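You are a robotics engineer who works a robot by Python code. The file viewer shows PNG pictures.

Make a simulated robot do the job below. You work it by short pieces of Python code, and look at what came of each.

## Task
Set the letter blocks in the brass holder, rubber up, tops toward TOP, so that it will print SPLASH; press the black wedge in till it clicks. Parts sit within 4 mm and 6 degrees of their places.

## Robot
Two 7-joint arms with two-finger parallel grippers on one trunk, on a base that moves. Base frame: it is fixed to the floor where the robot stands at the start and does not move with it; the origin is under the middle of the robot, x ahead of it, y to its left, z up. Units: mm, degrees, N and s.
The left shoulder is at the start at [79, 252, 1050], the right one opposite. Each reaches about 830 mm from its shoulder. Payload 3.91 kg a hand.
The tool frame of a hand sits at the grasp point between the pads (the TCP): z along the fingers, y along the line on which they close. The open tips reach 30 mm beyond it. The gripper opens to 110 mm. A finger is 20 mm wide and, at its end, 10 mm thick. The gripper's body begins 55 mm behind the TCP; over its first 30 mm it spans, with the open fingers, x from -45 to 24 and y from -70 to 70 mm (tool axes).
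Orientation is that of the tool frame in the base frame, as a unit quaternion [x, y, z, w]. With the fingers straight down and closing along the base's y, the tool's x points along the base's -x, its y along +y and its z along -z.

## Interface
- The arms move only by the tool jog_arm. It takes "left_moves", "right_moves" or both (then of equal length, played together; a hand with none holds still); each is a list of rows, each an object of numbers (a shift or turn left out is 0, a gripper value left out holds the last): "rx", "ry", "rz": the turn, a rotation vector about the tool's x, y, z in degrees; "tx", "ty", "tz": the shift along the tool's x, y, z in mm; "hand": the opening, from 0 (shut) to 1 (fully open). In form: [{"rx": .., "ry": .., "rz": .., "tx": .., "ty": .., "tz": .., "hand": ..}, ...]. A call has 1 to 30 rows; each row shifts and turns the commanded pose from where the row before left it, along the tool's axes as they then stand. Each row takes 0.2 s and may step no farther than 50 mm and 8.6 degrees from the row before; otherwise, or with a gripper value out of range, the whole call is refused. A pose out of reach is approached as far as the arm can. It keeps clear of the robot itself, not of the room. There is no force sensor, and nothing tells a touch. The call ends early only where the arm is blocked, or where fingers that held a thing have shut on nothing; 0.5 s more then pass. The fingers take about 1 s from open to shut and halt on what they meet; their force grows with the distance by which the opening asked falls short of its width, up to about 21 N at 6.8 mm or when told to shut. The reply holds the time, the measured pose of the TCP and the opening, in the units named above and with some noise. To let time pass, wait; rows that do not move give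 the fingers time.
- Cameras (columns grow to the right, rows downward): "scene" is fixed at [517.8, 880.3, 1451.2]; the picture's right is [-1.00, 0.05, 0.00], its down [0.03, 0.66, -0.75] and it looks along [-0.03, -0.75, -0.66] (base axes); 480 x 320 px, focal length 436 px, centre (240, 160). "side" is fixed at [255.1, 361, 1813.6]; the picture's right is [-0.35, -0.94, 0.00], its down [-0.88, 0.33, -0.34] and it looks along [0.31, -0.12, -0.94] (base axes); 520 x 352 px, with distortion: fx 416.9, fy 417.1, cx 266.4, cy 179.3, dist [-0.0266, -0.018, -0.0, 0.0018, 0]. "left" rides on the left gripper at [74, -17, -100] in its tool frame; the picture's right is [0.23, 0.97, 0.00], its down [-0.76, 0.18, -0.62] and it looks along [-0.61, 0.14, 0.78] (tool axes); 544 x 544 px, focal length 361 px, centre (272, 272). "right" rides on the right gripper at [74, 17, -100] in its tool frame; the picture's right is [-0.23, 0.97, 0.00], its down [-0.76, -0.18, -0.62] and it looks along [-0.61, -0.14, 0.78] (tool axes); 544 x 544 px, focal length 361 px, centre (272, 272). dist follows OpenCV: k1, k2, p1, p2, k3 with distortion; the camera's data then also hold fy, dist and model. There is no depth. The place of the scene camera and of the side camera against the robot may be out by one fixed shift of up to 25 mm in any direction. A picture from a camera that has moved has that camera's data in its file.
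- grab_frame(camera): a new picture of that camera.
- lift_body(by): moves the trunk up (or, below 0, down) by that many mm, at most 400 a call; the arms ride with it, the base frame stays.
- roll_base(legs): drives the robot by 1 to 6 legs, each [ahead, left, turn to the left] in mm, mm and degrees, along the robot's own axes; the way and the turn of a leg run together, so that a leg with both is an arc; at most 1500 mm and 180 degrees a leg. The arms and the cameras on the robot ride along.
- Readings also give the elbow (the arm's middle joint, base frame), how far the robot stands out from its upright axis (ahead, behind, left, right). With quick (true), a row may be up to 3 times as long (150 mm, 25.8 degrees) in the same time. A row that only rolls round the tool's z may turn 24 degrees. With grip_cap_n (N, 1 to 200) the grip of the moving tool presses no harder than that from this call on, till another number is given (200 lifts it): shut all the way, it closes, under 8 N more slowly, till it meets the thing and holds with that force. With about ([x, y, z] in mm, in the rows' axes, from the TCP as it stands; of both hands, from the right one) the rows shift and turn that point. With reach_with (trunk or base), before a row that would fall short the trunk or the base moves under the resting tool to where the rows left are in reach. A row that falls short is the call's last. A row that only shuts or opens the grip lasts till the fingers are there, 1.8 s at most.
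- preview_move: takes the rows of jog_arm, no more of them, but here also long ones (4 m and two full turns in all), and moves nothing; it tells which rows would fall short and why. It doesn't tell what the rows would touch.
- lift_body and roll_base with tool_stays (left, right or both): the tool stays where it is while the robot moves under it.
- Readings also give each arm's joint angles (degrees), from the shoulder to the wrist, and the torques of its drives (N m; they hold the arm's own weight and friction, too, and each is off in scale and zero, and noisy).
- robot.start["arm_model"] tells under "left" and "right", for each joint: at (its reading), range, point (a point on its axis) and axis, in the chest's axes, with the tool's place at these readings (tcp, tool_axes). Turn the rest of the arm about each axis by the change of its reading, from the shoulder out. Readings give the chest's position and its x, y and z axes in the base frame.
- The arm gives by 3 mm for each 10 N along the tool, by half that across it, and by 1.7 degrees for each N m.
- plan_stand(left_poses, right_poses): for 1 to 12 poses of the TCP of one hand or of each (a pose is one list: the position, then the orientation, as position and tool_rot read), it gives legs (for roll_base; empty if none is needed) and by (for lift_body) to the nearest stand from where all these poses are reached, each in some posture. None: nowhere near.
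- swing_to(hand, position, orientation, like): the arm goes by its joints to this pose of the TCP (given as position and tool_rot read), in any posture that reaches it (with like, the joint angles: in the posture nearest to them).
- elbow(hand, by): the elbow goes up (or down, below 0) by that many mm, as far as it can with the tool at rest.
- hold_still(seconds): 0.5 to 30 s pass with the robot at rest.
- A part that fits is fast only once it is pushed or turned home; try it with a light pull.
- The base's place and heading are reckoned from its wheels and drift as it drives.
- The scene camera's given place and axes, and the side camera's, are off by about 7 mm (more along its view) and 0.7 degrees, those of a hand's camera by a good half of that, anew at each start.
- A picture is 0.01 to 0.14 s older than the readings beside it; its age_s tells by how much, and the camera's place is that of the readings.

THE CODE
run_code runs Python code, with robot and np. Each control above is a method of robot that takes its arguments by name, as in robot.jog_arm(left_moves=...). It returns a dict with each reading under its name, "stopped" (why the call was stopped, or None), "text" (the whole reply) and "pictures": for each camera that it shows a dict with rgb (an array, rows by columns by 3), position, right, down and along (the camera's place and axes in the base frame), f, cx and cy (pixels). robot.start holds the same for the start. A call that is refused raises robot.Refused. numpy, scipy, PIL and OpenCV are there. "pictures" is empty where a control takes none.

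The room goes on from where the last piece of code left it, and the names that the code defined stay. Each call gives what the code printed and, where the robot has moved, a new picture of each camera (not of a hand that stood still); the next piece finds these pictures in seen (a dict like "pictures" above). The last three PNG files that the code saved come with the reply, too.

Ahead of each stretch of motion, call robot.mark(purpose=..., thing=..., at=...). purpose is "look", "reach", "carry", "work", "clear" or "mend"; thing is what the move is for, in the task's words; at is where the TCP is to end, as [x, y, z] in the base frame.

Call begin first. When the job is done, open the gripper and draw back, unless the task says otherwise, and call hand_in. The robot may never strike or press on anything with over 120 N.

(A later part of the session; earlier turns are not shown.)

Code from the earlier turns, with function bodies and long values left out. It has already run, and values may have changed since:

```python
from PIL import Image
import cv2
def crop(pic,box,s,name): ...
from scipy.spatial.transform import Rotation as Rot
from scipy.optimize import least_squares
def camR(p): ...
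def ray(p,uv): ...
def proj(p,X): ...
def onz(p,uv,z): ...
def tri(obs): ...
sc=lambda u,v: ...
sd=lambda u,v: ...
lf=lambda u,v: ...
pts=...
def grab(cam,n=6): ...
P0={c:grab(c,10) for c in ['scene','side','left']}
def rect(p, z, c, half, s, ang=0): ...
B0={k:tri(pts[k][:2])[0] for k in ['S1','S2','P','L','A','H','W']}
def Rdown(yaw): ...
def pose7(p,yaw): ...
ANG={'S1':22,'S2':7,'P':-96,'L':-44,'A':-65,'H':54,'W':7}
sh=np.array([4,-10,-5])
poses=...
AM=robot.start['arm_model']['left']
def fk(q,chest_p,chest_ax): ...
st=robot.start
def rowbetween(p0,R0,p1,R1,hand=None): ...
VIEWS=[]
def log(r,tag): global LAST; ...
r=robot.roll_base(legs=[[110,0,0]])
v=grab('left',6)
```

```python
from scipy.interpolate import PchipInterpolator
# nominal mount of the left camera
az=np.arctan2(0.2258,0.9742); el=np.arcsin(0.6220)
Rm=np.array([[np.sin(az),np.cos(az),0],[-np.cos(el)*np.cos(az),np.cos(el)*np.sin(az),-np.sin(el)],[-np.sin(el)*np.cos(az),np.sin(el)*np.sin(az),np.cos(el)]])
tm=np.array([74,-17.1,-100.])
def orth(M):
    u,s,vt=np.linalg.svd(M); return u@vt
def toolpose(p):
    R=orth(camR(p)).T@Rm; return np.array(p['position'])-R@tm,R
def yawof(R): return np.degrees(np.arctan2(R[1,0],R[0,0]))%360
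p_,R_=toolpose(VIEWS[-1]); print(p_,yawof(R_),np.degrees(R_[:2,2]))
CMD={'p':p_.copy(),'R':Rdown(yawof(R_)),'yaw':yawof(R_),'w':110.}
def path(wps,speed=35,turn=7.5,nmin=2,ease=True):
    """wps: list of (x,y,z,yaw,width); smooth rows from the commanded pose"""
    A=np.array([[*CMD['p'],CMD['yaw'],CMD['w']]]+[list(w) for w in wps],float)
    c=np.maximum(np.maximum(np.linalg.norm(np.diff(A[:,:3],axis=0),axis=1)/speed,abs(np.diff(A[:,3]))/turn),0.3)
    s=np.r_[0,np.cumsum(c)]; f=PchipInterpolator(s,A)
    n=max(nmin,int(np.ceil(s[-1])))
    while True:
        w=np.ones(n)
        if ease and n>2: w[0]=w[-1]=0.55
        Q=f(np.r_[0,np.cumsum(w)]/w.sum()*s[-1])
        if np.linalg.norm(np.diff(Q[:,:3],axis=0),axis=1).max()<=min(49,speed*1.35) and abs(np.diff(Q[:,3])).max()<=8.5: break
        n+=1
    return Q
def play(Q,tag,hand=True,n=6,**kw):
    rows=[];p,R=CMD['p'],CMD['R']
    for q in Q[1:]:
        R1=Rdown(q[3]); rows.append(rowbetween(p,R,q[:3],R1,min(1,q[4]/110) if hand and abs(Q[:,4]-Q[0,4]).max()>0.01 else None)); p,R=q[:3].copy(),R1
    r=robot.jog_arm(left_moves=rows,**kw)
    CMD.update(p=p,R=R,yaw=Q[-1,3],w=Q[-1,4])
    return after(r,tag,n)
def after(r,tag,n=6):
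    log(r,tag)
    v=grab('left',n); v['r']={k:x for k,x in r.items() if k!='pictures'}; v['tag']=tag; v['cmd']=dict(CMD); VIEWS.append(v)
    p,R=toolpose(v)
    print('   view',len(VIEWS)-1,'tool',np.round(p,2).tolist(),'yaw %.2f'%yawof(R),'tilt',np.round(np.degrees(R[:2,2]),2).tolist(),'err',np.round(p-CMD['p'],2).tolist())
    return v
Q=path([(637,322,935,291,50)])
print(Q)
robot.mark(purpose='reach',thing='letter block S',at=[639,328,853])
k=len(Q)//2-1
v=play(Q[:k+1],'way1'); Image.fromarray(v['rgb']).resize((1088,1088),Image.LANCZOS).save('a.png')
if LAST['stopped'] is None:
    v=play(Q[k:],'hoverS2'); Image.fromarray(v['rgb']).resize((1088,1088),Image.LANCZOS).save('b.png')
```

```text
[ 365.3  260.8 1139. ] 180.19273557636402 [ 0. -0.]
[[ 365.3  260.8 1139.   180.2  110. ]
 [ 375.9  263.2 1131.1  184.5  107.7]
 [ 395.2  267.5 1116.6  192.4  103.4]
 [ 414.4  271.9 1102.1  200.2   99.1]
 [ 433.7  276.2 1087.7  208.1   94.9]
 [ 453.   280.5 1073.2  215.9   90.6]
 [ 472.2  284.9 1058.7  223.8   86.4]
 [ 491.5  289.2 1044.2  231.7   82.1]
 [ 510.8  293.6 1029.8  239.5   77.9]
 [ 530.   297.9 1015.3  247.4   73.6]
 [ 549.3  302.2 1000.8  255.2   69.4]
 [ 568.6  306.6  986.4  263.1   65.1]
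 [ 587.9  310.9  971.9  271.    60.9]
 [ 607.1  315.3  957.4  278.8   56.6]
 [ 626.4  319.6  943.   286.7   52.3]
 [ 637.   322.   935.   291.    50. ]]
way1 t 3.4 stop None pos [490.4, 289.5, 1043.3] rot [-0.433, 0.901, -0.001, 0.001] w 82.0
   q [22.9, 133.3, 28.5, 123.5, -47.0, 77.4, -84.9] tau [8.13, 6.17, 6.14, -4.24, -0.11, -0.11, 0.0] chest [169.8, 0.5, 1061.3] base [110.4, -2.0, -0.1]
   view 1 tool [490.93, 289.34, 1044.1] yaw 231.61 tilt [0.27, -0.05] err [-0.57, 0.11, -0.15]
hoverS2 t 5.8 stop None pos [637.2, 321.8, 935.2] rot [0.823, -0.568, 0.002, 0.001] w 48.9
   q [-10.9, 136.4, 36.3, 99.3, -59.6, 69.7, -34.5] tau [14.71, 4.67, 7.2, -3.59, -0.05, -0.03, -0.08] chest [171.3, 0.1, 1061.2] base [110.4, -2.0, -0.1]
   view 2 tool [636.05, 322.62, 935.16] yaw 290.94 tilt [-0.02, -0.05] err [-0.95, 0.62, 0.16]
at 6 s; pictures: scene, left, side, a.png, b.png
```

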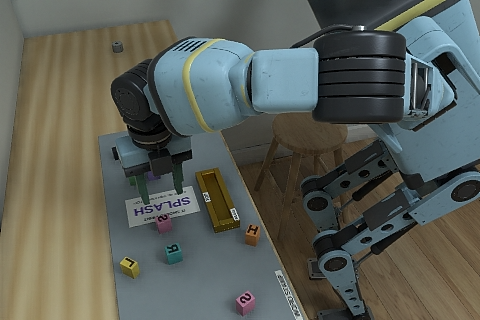

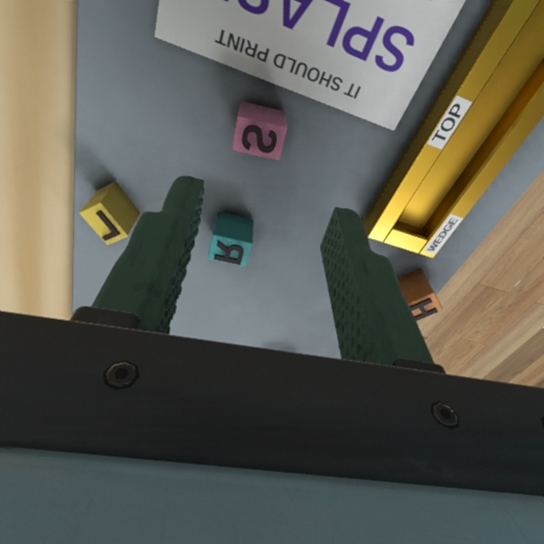

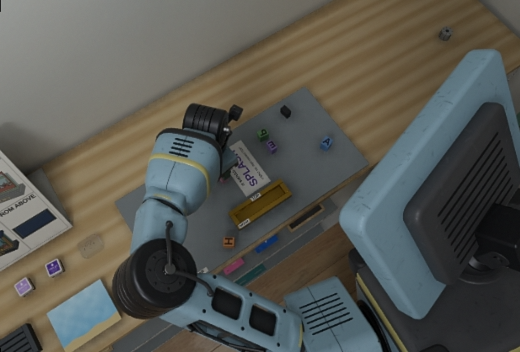

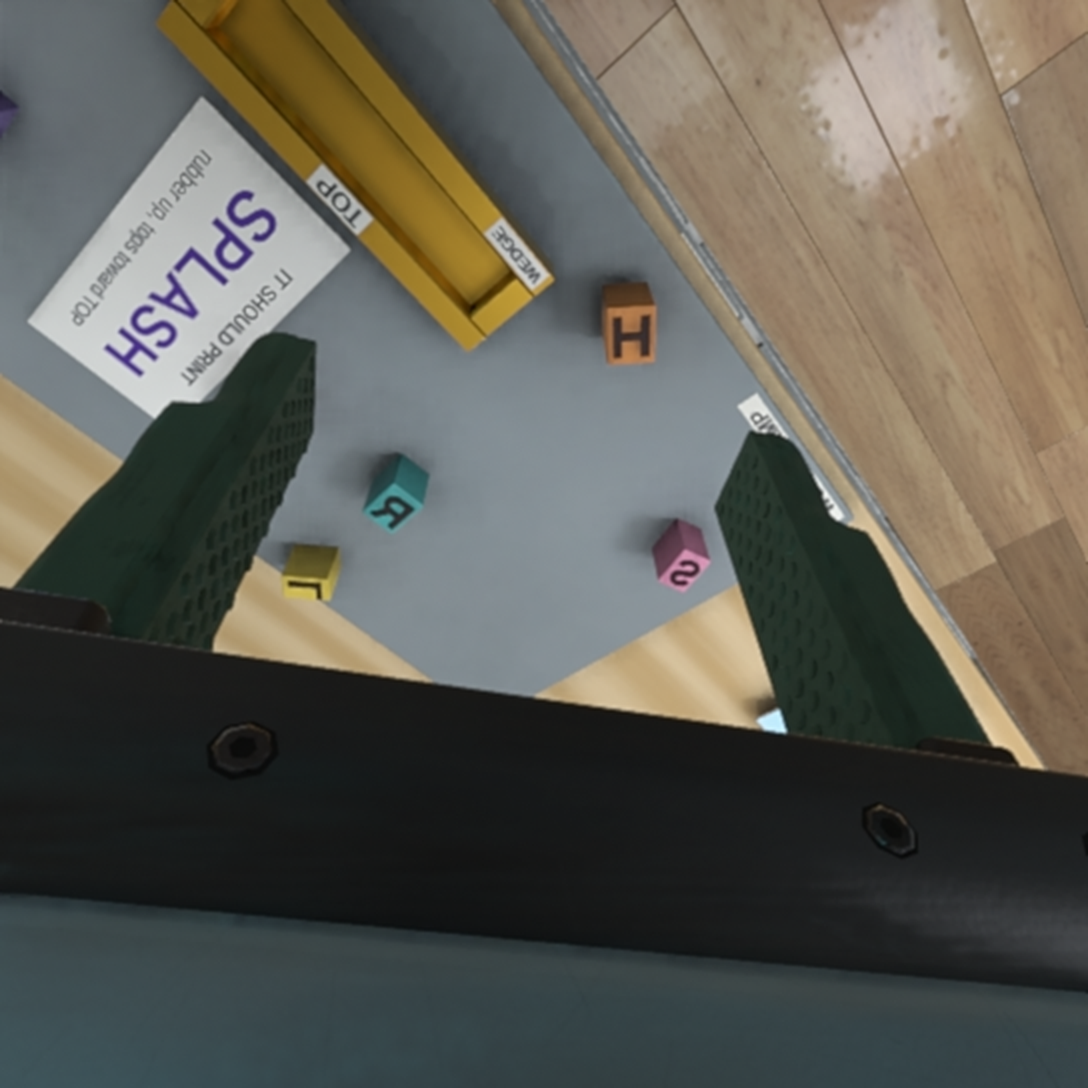

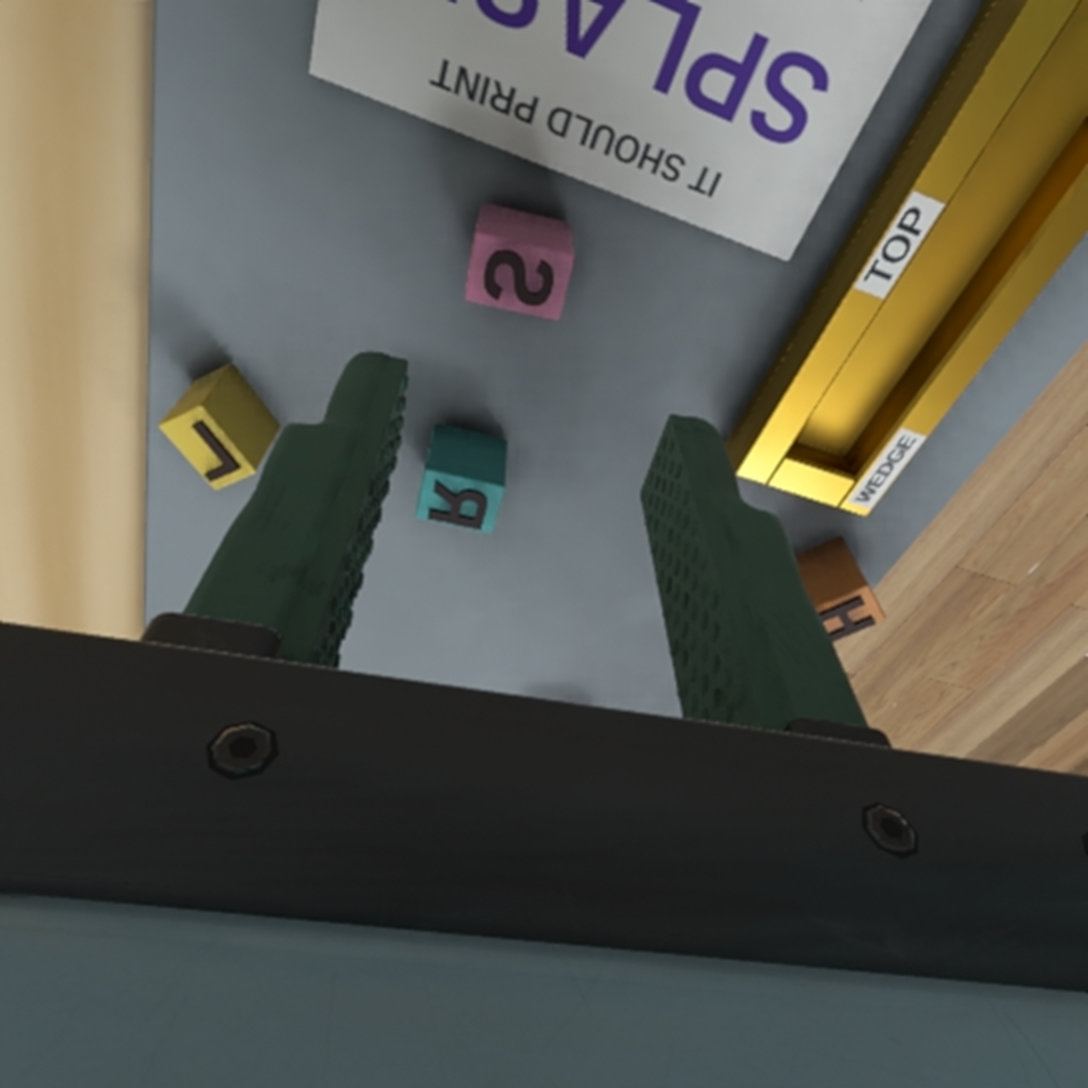

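```python
# objects: x,y,ang(top dir, base deg),L (along top dir),W (along row),ztop ; bottoms at mat height
PAR={}
def addobj(n,x,y,a,L,W,z):
    for k,val in zip('xyaLWz',(x,y,a,L,W,z)): PAR[n+'.'+k]=float(val)
for i in range(6): PAR['m%d'%i]=0.
PAR['zmat']=802.
addobj('card',648,268,14,135,73,803)
addobj('hold',537,262,14,50,157,822)
addobj('slot',537,262,14,28,133,822)
addobj('ltop',556,266,14,11,27,822.3)
addobj('lwed',503,317,14,11,30,822.3)
WID={'S1':18,'S2':18,'P':19,'L':17,'A':21,'H':21,'W':14,'R':20,'E':18}
ANG.update(R=182,E=0)
for k in WID:
    X=tri(pts[k][:2])[0]+sh; addobj(k,X[0],X[1],14+ANG[k],26,WID[k],834)
def G(par,n): return [par[n+'.'+k] for k in 'xyaLWz']
def corners(par,n):
    x,y,a,L,W,z=G(par,n); a=np.radians(a); u=np.array([np.cos(a),np.sin(a),0]); l=np.array([-np.sin(a),np.cos(a),0])
    if n=='slot': z=par['hold.z']
    T=np.array([[x,y,z]+su*L/2*u+sl*W/2*l for su,sl in [(1,-1),(1,1),(-1,1),(-1,-1)]])  # FR, FL, NL, NR
    Bt=T.copy(); Bt[:,2]=par['zmat']
    return np.vstack([T,Bt])
def camof(par,i):
    v=VIEWS[i]
    if 'tp' not in v: v['tp']=toolpose(v)
    p,R=v['tp']
    if 'v%d.0'%i in par:
        d=[par['v%d.%d'%(i,j)] for j in range(6)]; p=p+d[:3]; R=Rot.from_rotvec(np.radians(d[3:])).as_matrix()@R
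    m=np.array([par['m%d'%j] for j in range(6)])
    C=(R@Rot.from_rotvec(np.radians(m[3:])).as_matrix()@Rm.T).T
    return dict(position=p+R@(tm+m[:3]),right=C[0],down=C[1],along=C[2],f=361.1+par.get('df',0),cx=272.,cy=272.,rgb=v['rgb'],tp=(p,R))
OBS=[(1,'card',3,201,97),(1,'card',2,350,247),(1,'card',0,28,321),(1,'hold',0,158,26),(1,'hold',1,468,351),(1,'hold',2,554,282),
(1,'ltop',0,306,181),(1,'ltop',3,322,165),(1,'ltop',2,374,218),(1,'ltop',1,357,234),(1,'lwed',0,484,233),(1,'lwed',3,501,219),(1,'lwed',2,552,279),(1,'lwed',1,534,295),
(1,'R',1,389,484),(1,'R',0,421,505),(1,'R',3,393,533),(1,'R',2,363,513),
(1,'L',0,282,574),(1,'L',3,333,576),(1,'L',2,330,600),(1,'L',1,283,598),
(2,'card',1,309,74),(2,'card',2,789,260),(2,'hold',1,736,474),(2,'hold',2,866,516),
(2,'ltop',0,913,190),(2,'ltop',3,945,204),(2,'ltop',2,884,299),(2,'ltop',1,855,288),(2,'lwed',0,898,427),(2,'lwed',3,927,436),(2,'lwed',2,868,514),(2,'lwed',1,842,505),
(2,'S2',0,472,232),(2,'S2',3,574,254),(2,'S2',2,559,320),(2,'S2',1,465,299),
(2,'R',2,425,471),(2,'R',1,504,485),(2,'R',0,492,532),(2,'R',3,417,518),
(2,'L',1,160,427),(2,'L',0,203,404),(2,'L',3,256,471),(2,'L',2,216,489),
(1,'H',3,603,306),(1,'H',2,657,304),(1,'H',1,655,362),(1,'H',0,607,364),
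(1,'S1',3,680,549),(1,'S1',2,711,564),(1,'S1',1,683,592),(1,'S1',0,654,577)]
keys=['m%d'%i for i in range(6)]+[n+'.'+k for n in ['card','hold','ltop','lwed','R','L','S2','H','S1'] for k in 'xyaLWz']
x0=np.array([PAR[k] for k in keys])
def f(x):
    par=dict(PAR);par.update(zip(keys,x));C={i:camof(par,i) for i in (1,2)}
    r=[proj(C[i],corners(par,n)[j])[0]-[u/2,v/2] for i,n,j,u,v in OBS]
    return np.r_[np.ravel(r)/0.5,x[:3]/3,x[3:6]/0.4,(x-x0)[6:]/10,[(par[n+'.z']-par['R.z'])*5 for n in ['L','S2','H','S1']]]
s=least_squares(f,x0); PAR.update(zip(keys,s.x))
np.set_printoptions(precision=2,suppress=True,linewidth=170)
print(s.x[:6],s.fun[:2*len(OBS)]*.5)
for n in ['card','hold','ltop','lwed','R','L','S2','H','S1']: print(n,np.array(G(PAR,n)))
crop(VIEWS[2],(150,160,400,290),5.5,'a.png'); crop(VIEWS[2],(220,90,300,170),12,'b.png')
```

```text
[-2.01  3.17  4.63 -0.12 -0.18 -0.11] [ 0.01 -0.59 -0.11  0.86  0.48  0.23  0.12 -0.11 -0.15  0.69 -0.07 -0.62  0.07  0.24 -0.13 -0.66 -0.31  0.14  0.36  0.3  -0.54  0.92  0.14 -0.67  0.19 -0.11  0.11 -0.36
  1.07 -0.3   0.43 -0.04  0.01 -0.06 -0.2  -0.19 -0.21  0.16 -2.34  1.18  0.21  0.05  0.93 -0.87  0.02 -0.14  0.15 -0.13  0.18  0.3  -0.26 -0.23  0.14  0.39 -0.12 -0.12
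  0.15 -0.13 -0.18 -0.16  0.64  0.14 -0.33  0.19 -0.37 -0.4  -0.1   0.22  0.57  0.08  0.01  0.01  0.08 -0.42 -0.69  0.34 -0.25 -0.36 -0.66 -0.14  0.04 -0.33  0.29  0.14
 -0.43 -0.69  0.02  0.59  1.    0.41 -0.07  0.37  0.72  0.41 -0.14 -0.41  0.1  -0.3  -0.7   0.33  0.19 -0.11 -0.18  0.11  0.2  -0.11 -0.18  0.15]
card [653.85 257.28  14.84 140.6   75.07 811.12]
hold [542.81 251.13  14.52  50.59 157.11 828.82]
ltop [562.42 255.57  15.41   9.7   26.24 828.93]
lwed [508.01 305.66  15.21  10.24  32.15 828.75]
R [621.15 387.96 201.42  24.97  19.23 838.82]
L [694.61 413.84 -31.77  25.51  16.63 838.66]
S2 [644.49 316.78  22.28  26.18  17.56 838.82]
H [476.98 352.88  68.89  26.17  21.96 838.82]
S1 [499.75 491.22  33.49  23.85  20.79 838.81]
at 6 s; pictures: a.png, b.png
```

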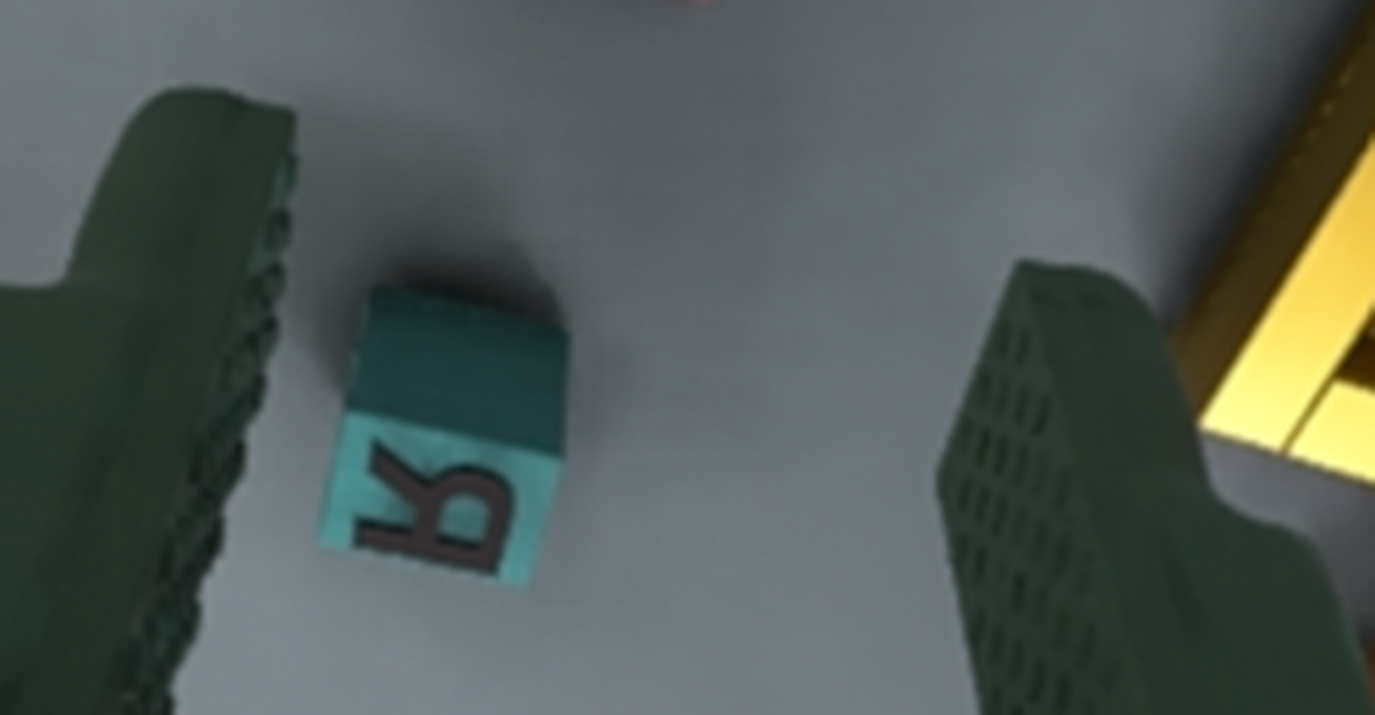

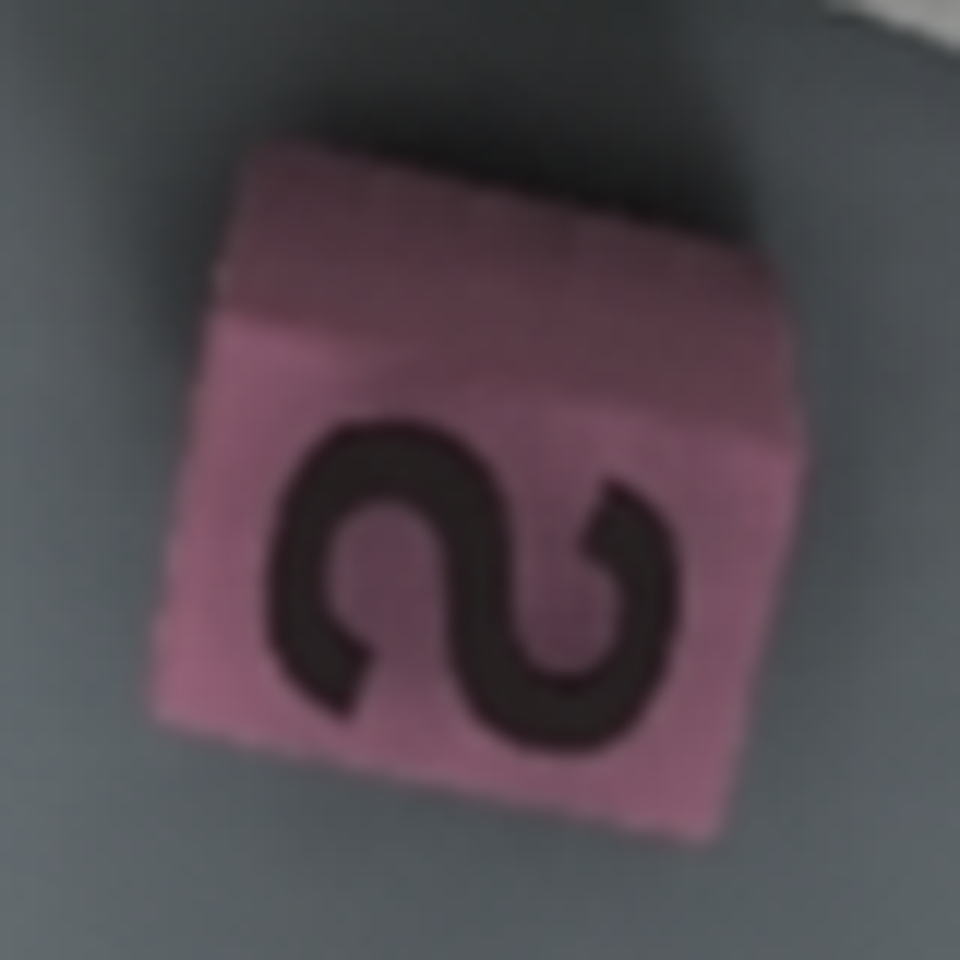

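```python
from scipy.ndimage import map_coordinates, gaussian_filter, binary_dilation
def handmask(v,par,i):
    w=v['r']['left_gripper_width']; cam=camof(par,i); p,R=cam['tp']
    m=np.zeros((544,544),np.uint8)
    cv2.fillPoly(m,[np.array([[0,305],[544,382],[544,544],[0,544]])],1)
    for sg in (-1,1):
        for (z0,z1,t0,t1) in [(12,30.5,10,9),(-45,14,19,16)]:
            Pn=np.array([[x,sg*y,z] for x in (-11,11) for z,t in ((z0,t0),(z1,t1)) for y in (w/2-0.5,w/2+t)])
            uv=proj(cam,Pn@R.T+p); cv2.fillConvexPoly(m,cv2.convexHull(uv.astype(np.int32)),1)
    return binary_dilation(m,iterations=3)
EDG=[(0,1),(1,2),(2,3),(3,0)]
FLAT=['card','ltop','lwed','slot']
def hitbox(par,n,o,X):
    x,y,a,L,W,z=G(par,n); a=np.radians(a); Rb=np.array([[np.cos(a),np.sin(a),0],[-np.sin(a),np.cos(a),0],[0,0,1]])
    c=np.array([x,y,(z+par['zmat'])/2]); h=np.array([L/2,W/2,(z-par['zmat'])/2])-0.15
    o_=Rb@(o-c); d=(X-o)@Rb.T+1e-9
    t1=(-h-o_)/d;t2=(h-o_)/d; tn=np.minimum(t1,t2).max(1); tf=np.maximum(t1,t2).min(1)
    return (tn<tf)&(tn<0.999)&(tf>0)
def measure(par,i,names,rng=3.,occl=None,minstr=3.5,bottom=False):
    v=VIEWS[i]; cam=camof(par,i); mask=handmask(v,par,i)
    if 'mask' in v: mask=mask|v['mask']
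    img=v['rgb'].astype(float); out=[]
    offs=np.arange(-rng-1,rng+1.01,0.25)
    for n in names:
        Cn=corners(par,n); ed=list(EDG)
        if n not in FLAT:
            ed+=[(j,j+4) for j in range(4)]
            if bottom: ed+=[(a+4,b+4) for a,b in EDG]
        for a,b in ed:
            if min((Cn[[a,b]]-cam['position'])@cam['along'])<20: continue
            ua,ub=proj(cam,Cn[[a,b]]); ln=np.linalg.norm(ub-ua)
            if ln<8: continue
            ts=np.linspace(2.5/ln,1-2.5/ln,int(np.clip(ln/3,3,40)))
            X=Cn[a]+ts[:,None]*(Cn[b]-Cn[a]); uv=proj(cam,X); nr=np.array([-(ub-ua)[1],(ub-ua)[0]])/ln; tg=(ub-ua)/ln
            ok=(uv>5).all(1)&(uv<539).all(1)
            for o in (occl or names):
                if o in FLAT or (o=='hold' and n in('ltop','lwed','slot')): continue
                ok&=~hitbox(par,o,cam['position'],X)
            for t,u in zip(ts[ok],uv[ok]):
                if mask[int(u[1]),int(u[0])]: continue
                S=u+offs[:,None,None]*nr+np.array([-1,0,1])[None,:,None]*tg-0.5
                pr=np.stack([map_coordinates(img[...,c],[S[...,1],S[...,0]],order=1).mean(1) for c in range(3)],1)
                g=np.linalg.norm(pr[6:]-pr[:-6],axis=1)/1.5; oo=offs[3:-3]
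                j=np.argmax(g*np.exp(-0.5*(oo/(rng*1.0))**2))
                while 0<j<len(g)-1 and max(g[j-1],g[j+1])>g[j]: j+=1 if g[j+1]>g[j-1] else -1
                if j in(0,len(g)-1) or g[j]<minstr: continue
                dd=0.5*(g[j-1]-g[j+1])/(g[j-1]-2*g[j]+g[j+1]-1e-9)
                out.append((n,a,b,t,u+(oo[j]+dd*0.25)*nr,nr))
    D={}
    for n in names:
        o=[e for e in out if e[0]==n]
        if o: D[n]=tuple(np.array([e[k] for e in o]) for k in range(1,6))
    return D
def resid(par,M):
    r=[];Cc={}
    for i,D in M.items():
        cam=camof(par,i)
        for n,(a,b,t,u,nr) in D.items():
            if n not in Cc: Cc[n]=corners(par,n)
            Cn=Cc[n]; r.append(((proj(cam,Cn[a]+t[:,None]*(Cn[b]-Cn[a]))-u)*nr).sum(1))
    return np.concatenate(r)
def fit(vis,keys,prior=None,rngs=(3,2,1.5),upd=True,**kw):
    par=dict(PAR)
    for rng in rngs:
        M={i:measure(par,i,ns,rng,**kw) for i,ns in vis.items()}
        x0=np.array([par[k] for k in keys])
        def f(x):
            q=dict(par);q.update(zip(keys,x)); r=resid(q,M)/0.4
            r=np.sign(r)*np.sqrt(np.log1p(r*r))*0.6
            return np.r_[r,(x-x0)/5,prior(q) if prior else []]
        s=least_squares(f,x0,max_nfev=25); par.update(zip(keys,s.x))
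    r=resid(par,M); print('n',len(r),'median |r| %.2f'%np.median(abs(r)))
    if upd: PAR.update(par)
    return par,M
def overlay(i,names,name,box=(0,0,544,400),s=2.5,M=None,par=None,gain=1):
    par=par or PAR; cam=camof(par,i)
    im=np.array(Image.fromarray(np.clip(cam['rgb']*float(gain),0,255).astype(np.uint8)).crop(box).resize((int((box[2]-box[0])*s),int((box[3]-box[1])*s)),Image.LANCZOS))
    for n in names:
        Cn=corners(par,n); uv=((proj(cam,Cn)-box[:2])*s*16-8).astype(int)
        for a,b in EDG+([] if n in FLAT else [(j,j+4) for j in range(4)]+[(a+4,b+4) for a,b in EDG]):
            if min((Cn[[a,b]]-cam['position'])@cam['along'])>5: cv2.line(im,tuple(map(int,uv[a])),tuple(map(int,uv[b])),(255,0,0) if b<4 else (0,255,255),1,cv2.LINE_AA,4)
    if name: Image.fromarray(im).save(name)
    return im
PAR['zmat']=810.5; PAR['R.a']=196; PAR['S1.a']=36;PAR['S1.W']=18
for k in 'xya': PAR['slot.'+k]=PAR['hold.'+k]
for n in ['P','E','A','W']:
    PAR[n+'.x']+=4;PAR[n+'.y']-=10;PAR[n+'.z']=838.8
for n in ['R','L','S2','H','S1']: PAR[n+'.L']=26
for j in range(6):
    for i in range(3): PAR['v%d.%d'%(i,j)]=0.
FIX=['card','hold','slot','ltop','lwed']
vis={0:FIX+['R','L','S2','H'],1:FIX+['R','L','H','S1'],2:FIX+['R','L','H','S2']}
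BL=['R','L','S2','H','S1']
keys=['m%d'%i for i in range(6)]+[n+'.'+k for n in FIX+BL for k in 'xyaLWz']
def prior(q): return np.r_[[q['m%d'%j]/(3 if j<3 else .4) for j in range(6)],[(q[n+'.z']-q['R.z'])*10 for n in BL],[(q[n+'.L']-q['R.L'])*10 for n in BL],[(q[n+'.z']-q['hold.z']-.3)*4 for n in('ltop','lwed')],(q['slot.a']-q['hold.a'])*30]
par,M=fit(vis,keys,prior)
def show(ns):
    print('mount',np.array([PAR['m%d'%j] for j in range(6)]))
    for n in ns: print(n,np.array(G(PAR,n)))
show(FIX+BL); PAR['zmat']=PAR['card.z']-0.4
overlay(1,vis[1],'a.png');overlay(2,vis[2],'b.png')
g=G(PAR,'S2'); im1=rect(camof(PAR,2),g[5]+1,g,16,14,g[2])
X=onz(camof(PAR,2),(790/2,98/2),PAR['card.z']); im2=rect(camof(PAR,2),X[2],X,18,14*16/18,PAR['card.a']+90)[:,::-1]
g=G(PAR,'S1'); im3=rect(camof(PAR,1),g[5]+1,g,16,14,g[2])
Image.fromarray(np.hstack([im1,cv2.resize(im2,im1.shape[:2]),im3])).save('c.png')
```

```text
n 1409 median |r| 0.11
mount [-5.08  3.06  3.18 -0.33 -0.08 -0.07]
card [652.88 259.65  14.52 140.17  74.96 815.2 ]
hold [542.93 253.16  14.59  50.66 156.89 832.6 ]
slot [542.78 253.62  14.59  29.23 133.7  822.  ]
ltop [562.3  258.16  14.43  10.36  26.05 832.89]
lwed [508.02 308.07  14.72  10.59  33.05 832.76]
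R [620.31 388.76 198.26  25.48  18.66 842.4 ]
L [693.23 414.4  -30.72  25.46  16.13 842.41]
S2 [643.09 318.63  21.4   25.54  17.57 842.41]
H [477.58 355.3   68.75  25.5   20.8  842.41]
S1 [499.71 492.14  36.12  25.49  16.15 842.4 ]
at 6 s; pictures: a.png, b.png, c.png
```

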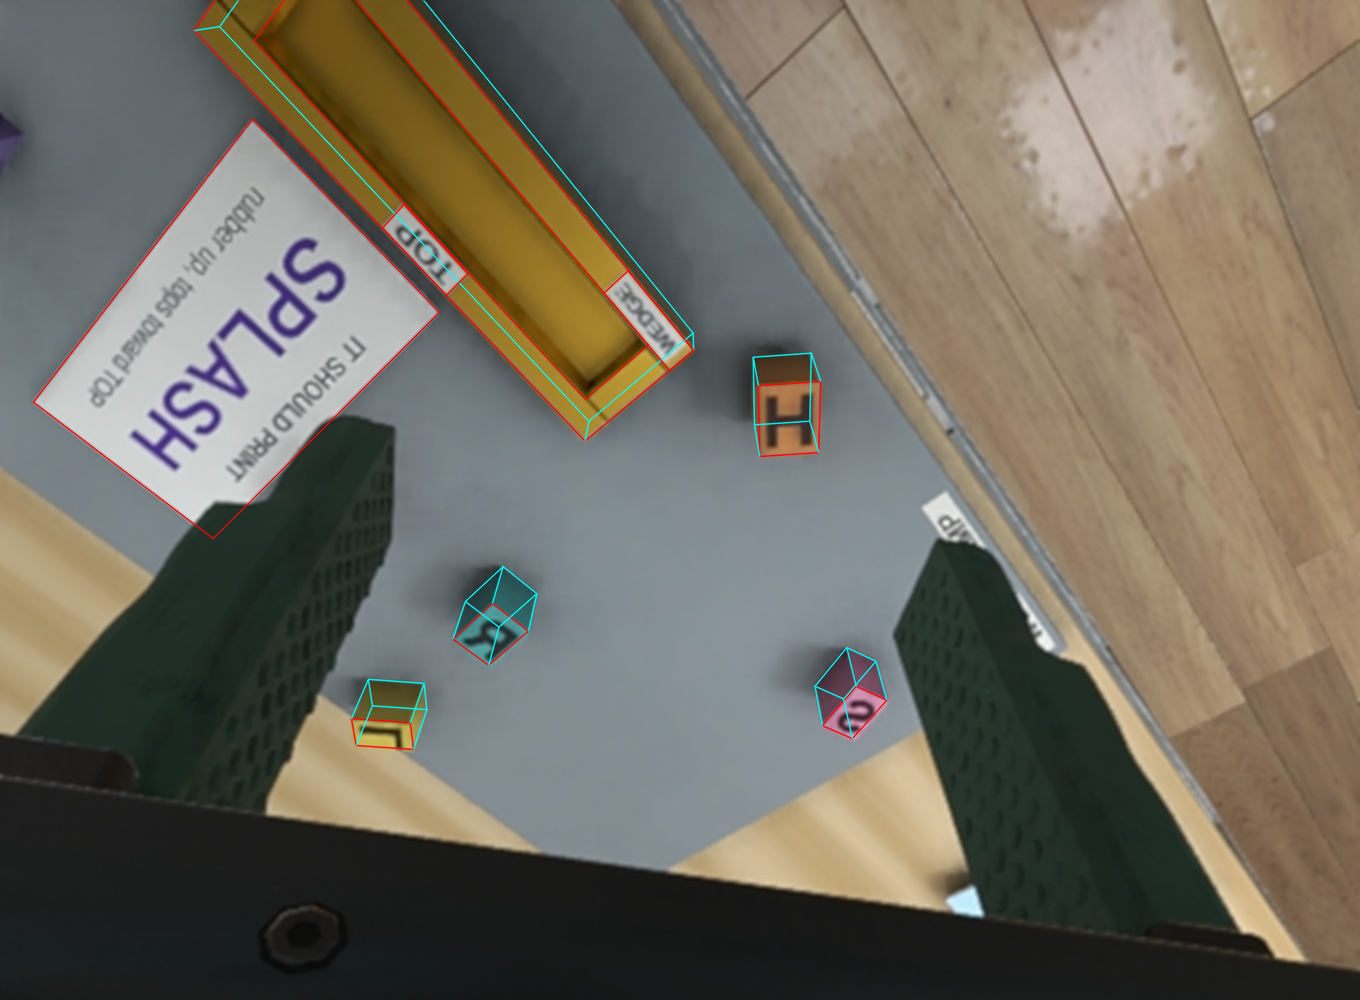

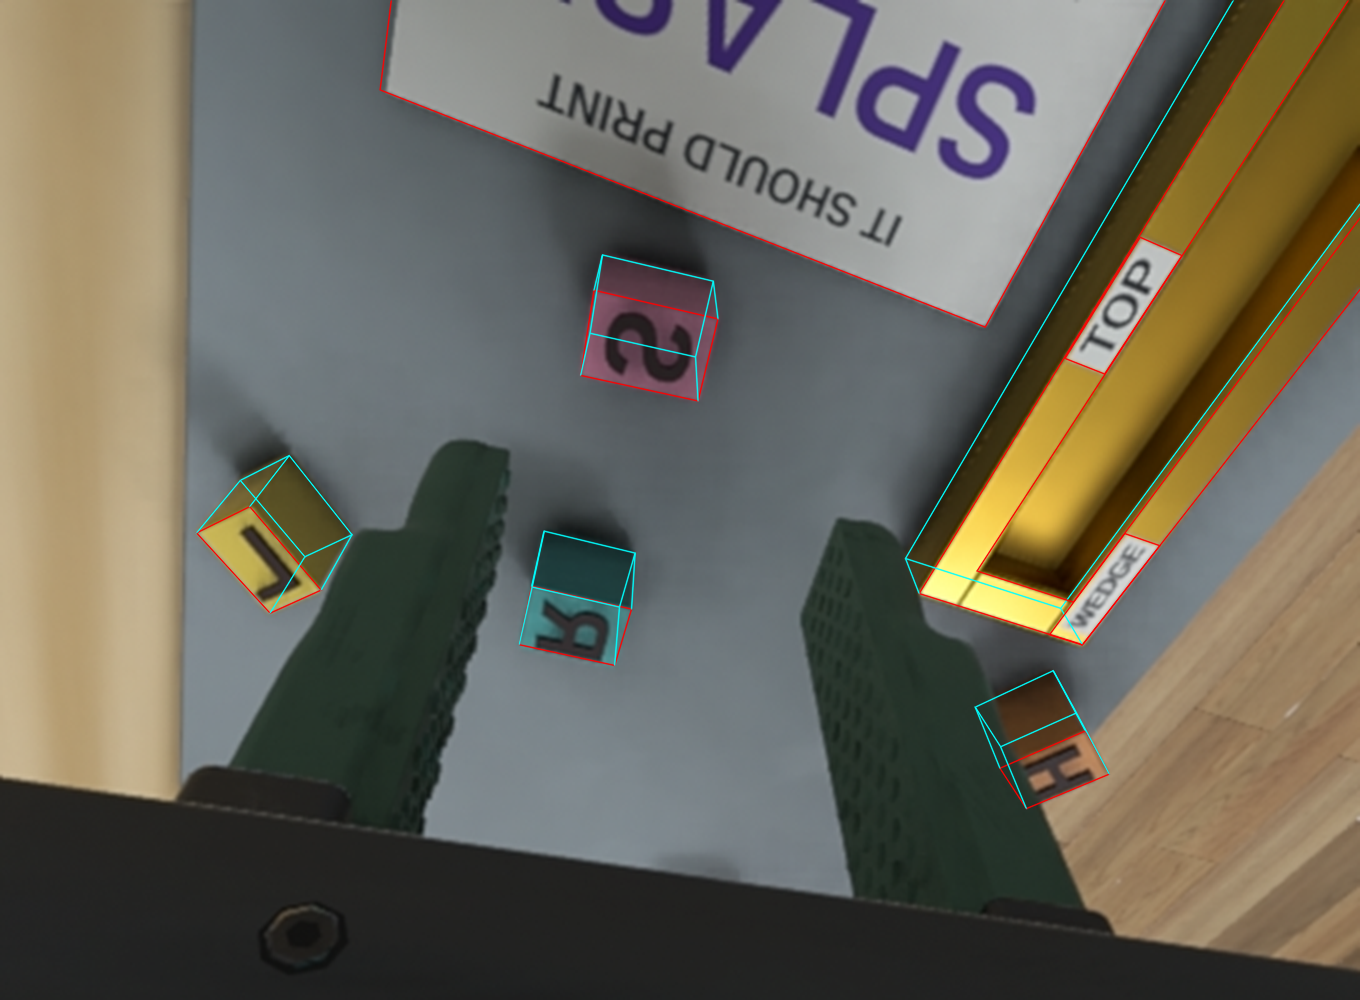

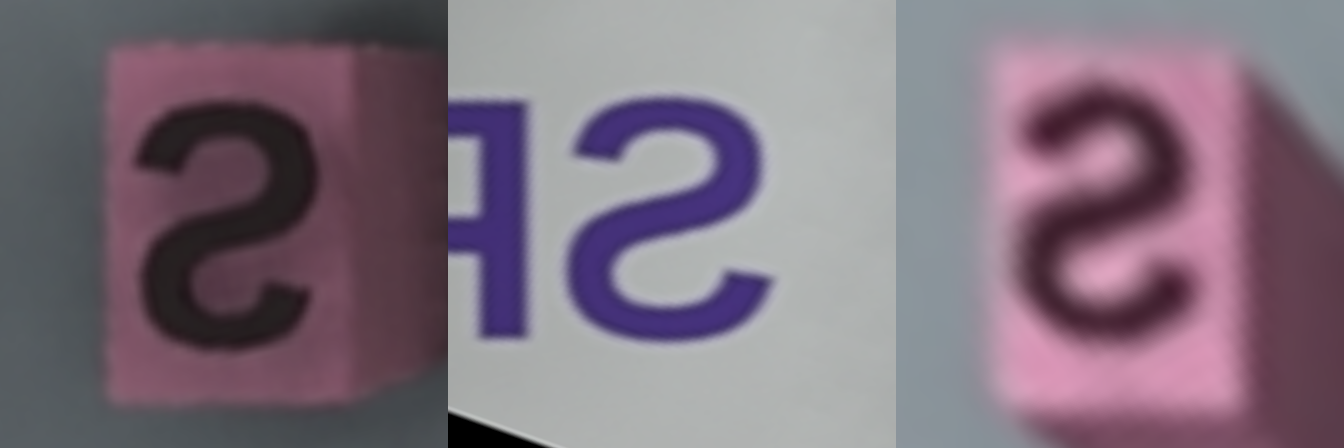

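```python
ims=[]
FT={0:[(117,162),(406,223),(388,259)],1:[(158,171),(374.5,216),(357.5,254)],2:[(204,180.4),(335.1,207.1),(320.2,245.5)]}
for i in FT:
    row=[]
    for u,v_ in FT[i]:
        b=(int(u)-20,int(v_)-20,int(u)+20,int(v_)+20)
        im=np.array(Image.fromarray(VIEWS[i]['rgb']).crop(b).resize((400,400),Image.LANCZOS))
        cv2.circle(im,(int((u-b[0])*10),int((v_-b[1])*10)),3,(255,0,0),-1); row.append(im)
    ims.append(np.hstack(row))
Image.fromarray(np.vstack(ims)).save('a.png')
def ftfit():
    def f(x):
        r=[]
        for i in FT:
            cam=camof(PAR,i);p,R=cam['tp'];w=VIEWS[i]['r']['left_gripper_width']+x[4]
            X=np.array([[x[0],x[2]-w/2,x[3]],[x[0],x[2]+w/2,x[3]],[x[1],x[2]+w/2,x[3]]])
            r.append(proj(cam,X@R.T+p)-FT[i])
        return np.r_[np.ravel(r),x[4]/2]
    s=least_squares(f,[10,-10,0,30,0]); print('xn xf y z dw',s.x,s.fun)
ftfit()
```

```text
xn xf y z dw [ 8.59 -9.73  0.3  27.62  1.52] [ 0.49  0.03  1.15  0.09 -0.2   0.06 -0.17 -0.46 -0.08  0.19 -0.31 -0.86 -0.08 -0.15 -0.6   0.68 -0.26  0.44  0.76]
at 6 s; pictures: a.png
```

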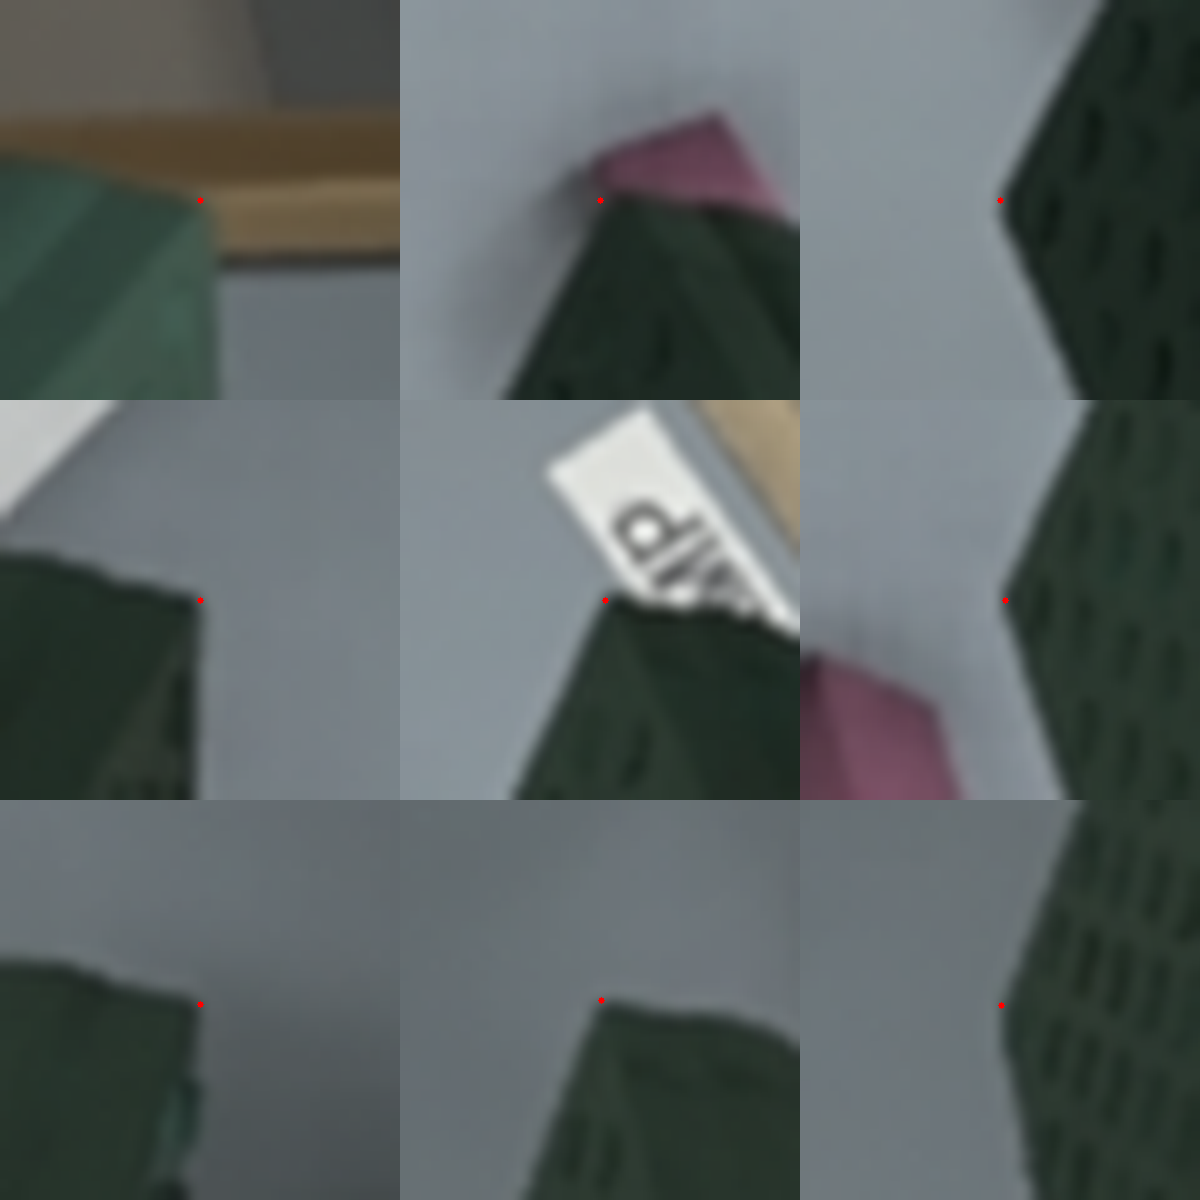

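```python
FT[0]=[(118.4,162.5),(407.3,222.2),(388,259.7)]; FT[1]=[(158.3,171),(374.7,215.3),(357.3,254.3)]; FT[2]=[(204.2,180.4),(335.1,206.9),(320.1,246.3)]
ftfit()
cam=camof(PAR,2); g=G(PAR,'slot')
def HF():
    g=G(PAR,'slot'); a=np.radians(g[2]); return np.array([g[0],g[1],0]),np.array([np.cos(a),np.sin(a),0]),np.array([-np.sin(a),np.cos(a),0])
def toH(X):
    o,u,l=HF(); X=np.array(X); return np.array([(X-o)@u,(X-o)@l,X[2]])
def fromH(a,b,z):
    o,u,l=HF(); return o+a*u+b*l+[0,0,z]
for zz in np.arange(834,812,-1.):
    uv=proj(cam,[fromH(-g[3]/2,b,zz) for b in np.linspace(0,40,10)])-0.5
    print(zz,[int(map_coordinates(cam['rgb'][...,c].astype(float),[uv[:,1],uv[:,0]],order=1).mean()) for c in range(3)])
crop(VIEWS[1],(70,0,290,190),6,'a.png'); crop(VIEWS[0],(160,190,300,250),9,'b.png'); crop(P0['scene'],(185,160,250,240),13,'c.png')
```

```text
xn xf y z dw [  8.63 -10.13   0.49  27.77   1.47] [-0.14 -0.63  0.18  0.67 -0.33 -0.05  0.25 -0.63  0.08  0.68 -0.16 -0.54  0.38 -0.32 -0.2   0.66 -0.12  0.28  0.73]
834.0 [162, 131, 50]
833.0 [148, 119, 43]
832.0 [121, 94, 27]
831.0 [109, 84, 24]
830.0 [97, 72, 18]
829.0 [78, 51, 3]
828.0 [71, 43, 0]
827.0 [71, 42, 0]
826.0 [70, 42, 0]
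825.0 [68, 41, 0]
824.0 [66, 39, 0]
823.0 [63, 38, 0]
822.0 [61, 36, 0]
821.0 [58, 34, 0]
820.0 [54, 32, 0]
819.0 [53, 31, 0]
818.0 [63, 42, 4]
817.0 [84, 62, 17]
816.0 [97, 75, 24]
815.0 [102, 79, 24]
814.0 [109, 84, 26]
813.0 [117, 91, 29]
at 6 s; pictures: a.png, b.png, c.png
```

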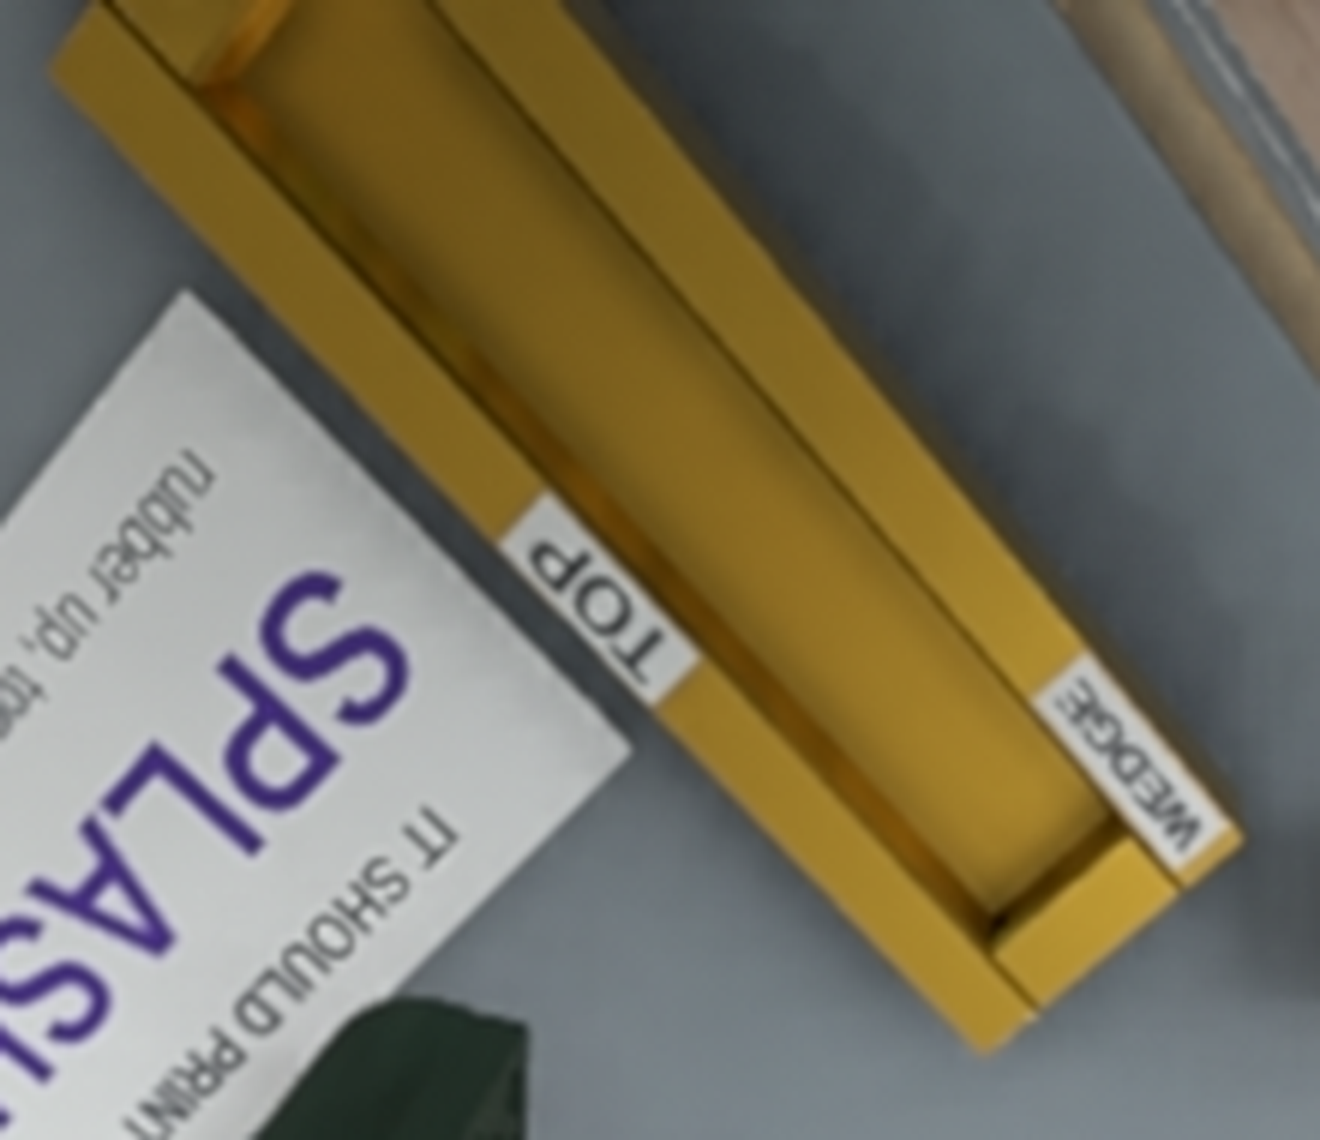

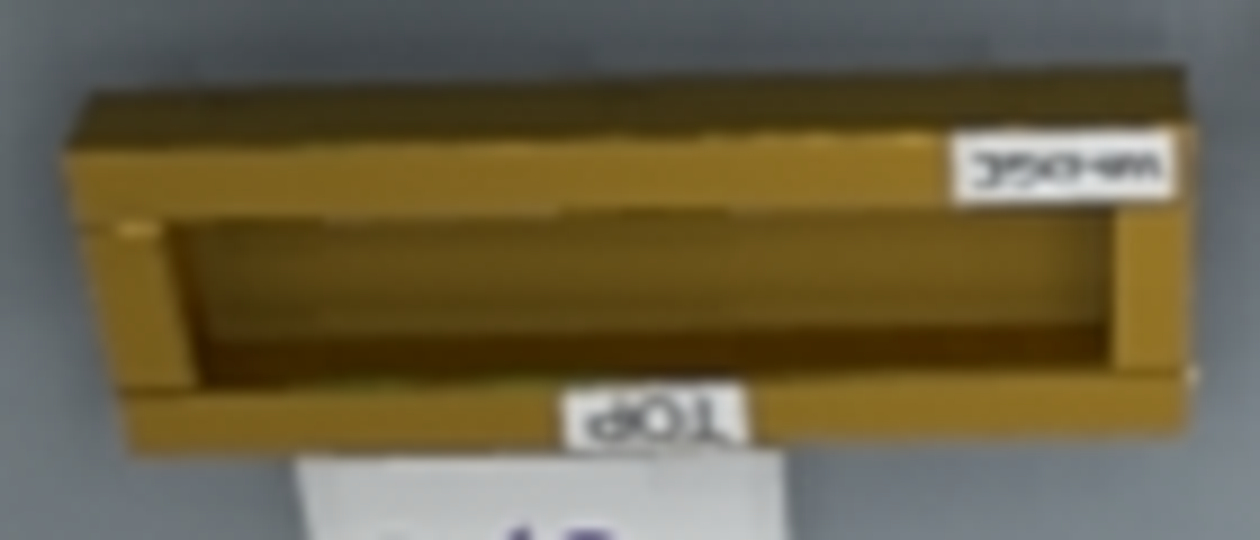

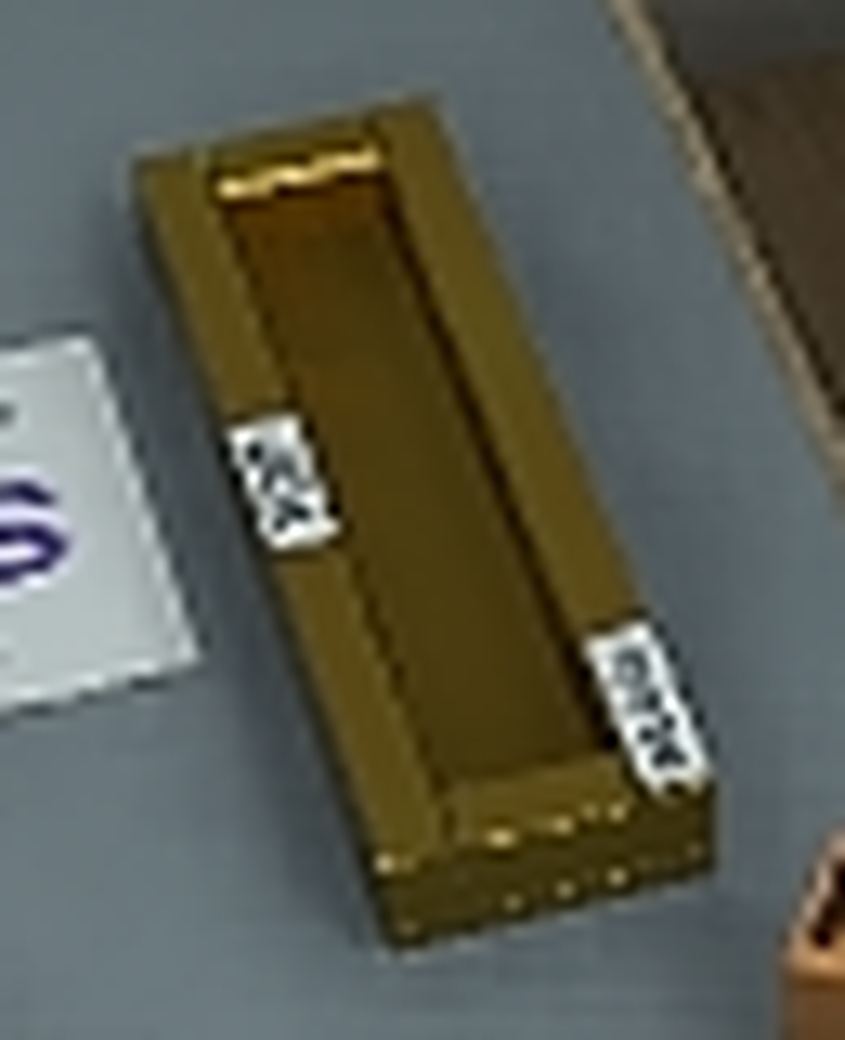

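```python
TIP=27.8; FO=np.array([-0.7,0.45,0])
def err(): return toolpose(VIEWS[-1])[0]-CMD['p']
g=G(PAR,'S2'); yaw=g[2]+270
tgt=np.array([g[0],g[1],g[5]-10+TIP])-Rdown(yaw)@FO
robot.mark(purpose='reach',thing='letter block S',at=[round(float(x),1) for x in tgt])
c=tgt-0.6*err()
Q=path([(c[0],c[1],c[2]+22,yaw,42),(*c,yaw,40)],speed=22); print(Q,tgt)
v=play(Q,'atS2')
i=len(VIEWS)-1
overlay(i,['S2','R','L','hold','slot','card'],'a.png')
```

```text
[[637.   322.   935.   291.    50.  ]
 [639.91 320.32 921.85 291.16  47.58]
 [643.57 318.21 897.78 291.36  43.91]
 [644.33 317.77 873.54 291.4   41.13]
 [644.33 317.77 860.11 291.4   40.  ]] [643.76 318.14 860.21]
atS2 t 7.1 stop None pos [643.1, 317.3, 859.1] rot [0.826, -0.564, 0.001, 0.001] w 41.0
   q [-21.2, 136.3, 37.9, 99.3, -66.4, 62.7, -30.6] tau [16.29, 3.85, 7.17, -2.37, -0.06, -0.07, 0.0] chest [171.4, 0.1, 1060.7] base [110.4, -2.0, -0.1]
   view 3 tool [642.45, 318.51, 859.88] yaw 291.45 tilt [0.07, -0.12] err [-1.89, 0.74, -0.23]
at 7 s; pictures: scene, left, side, a.png
```

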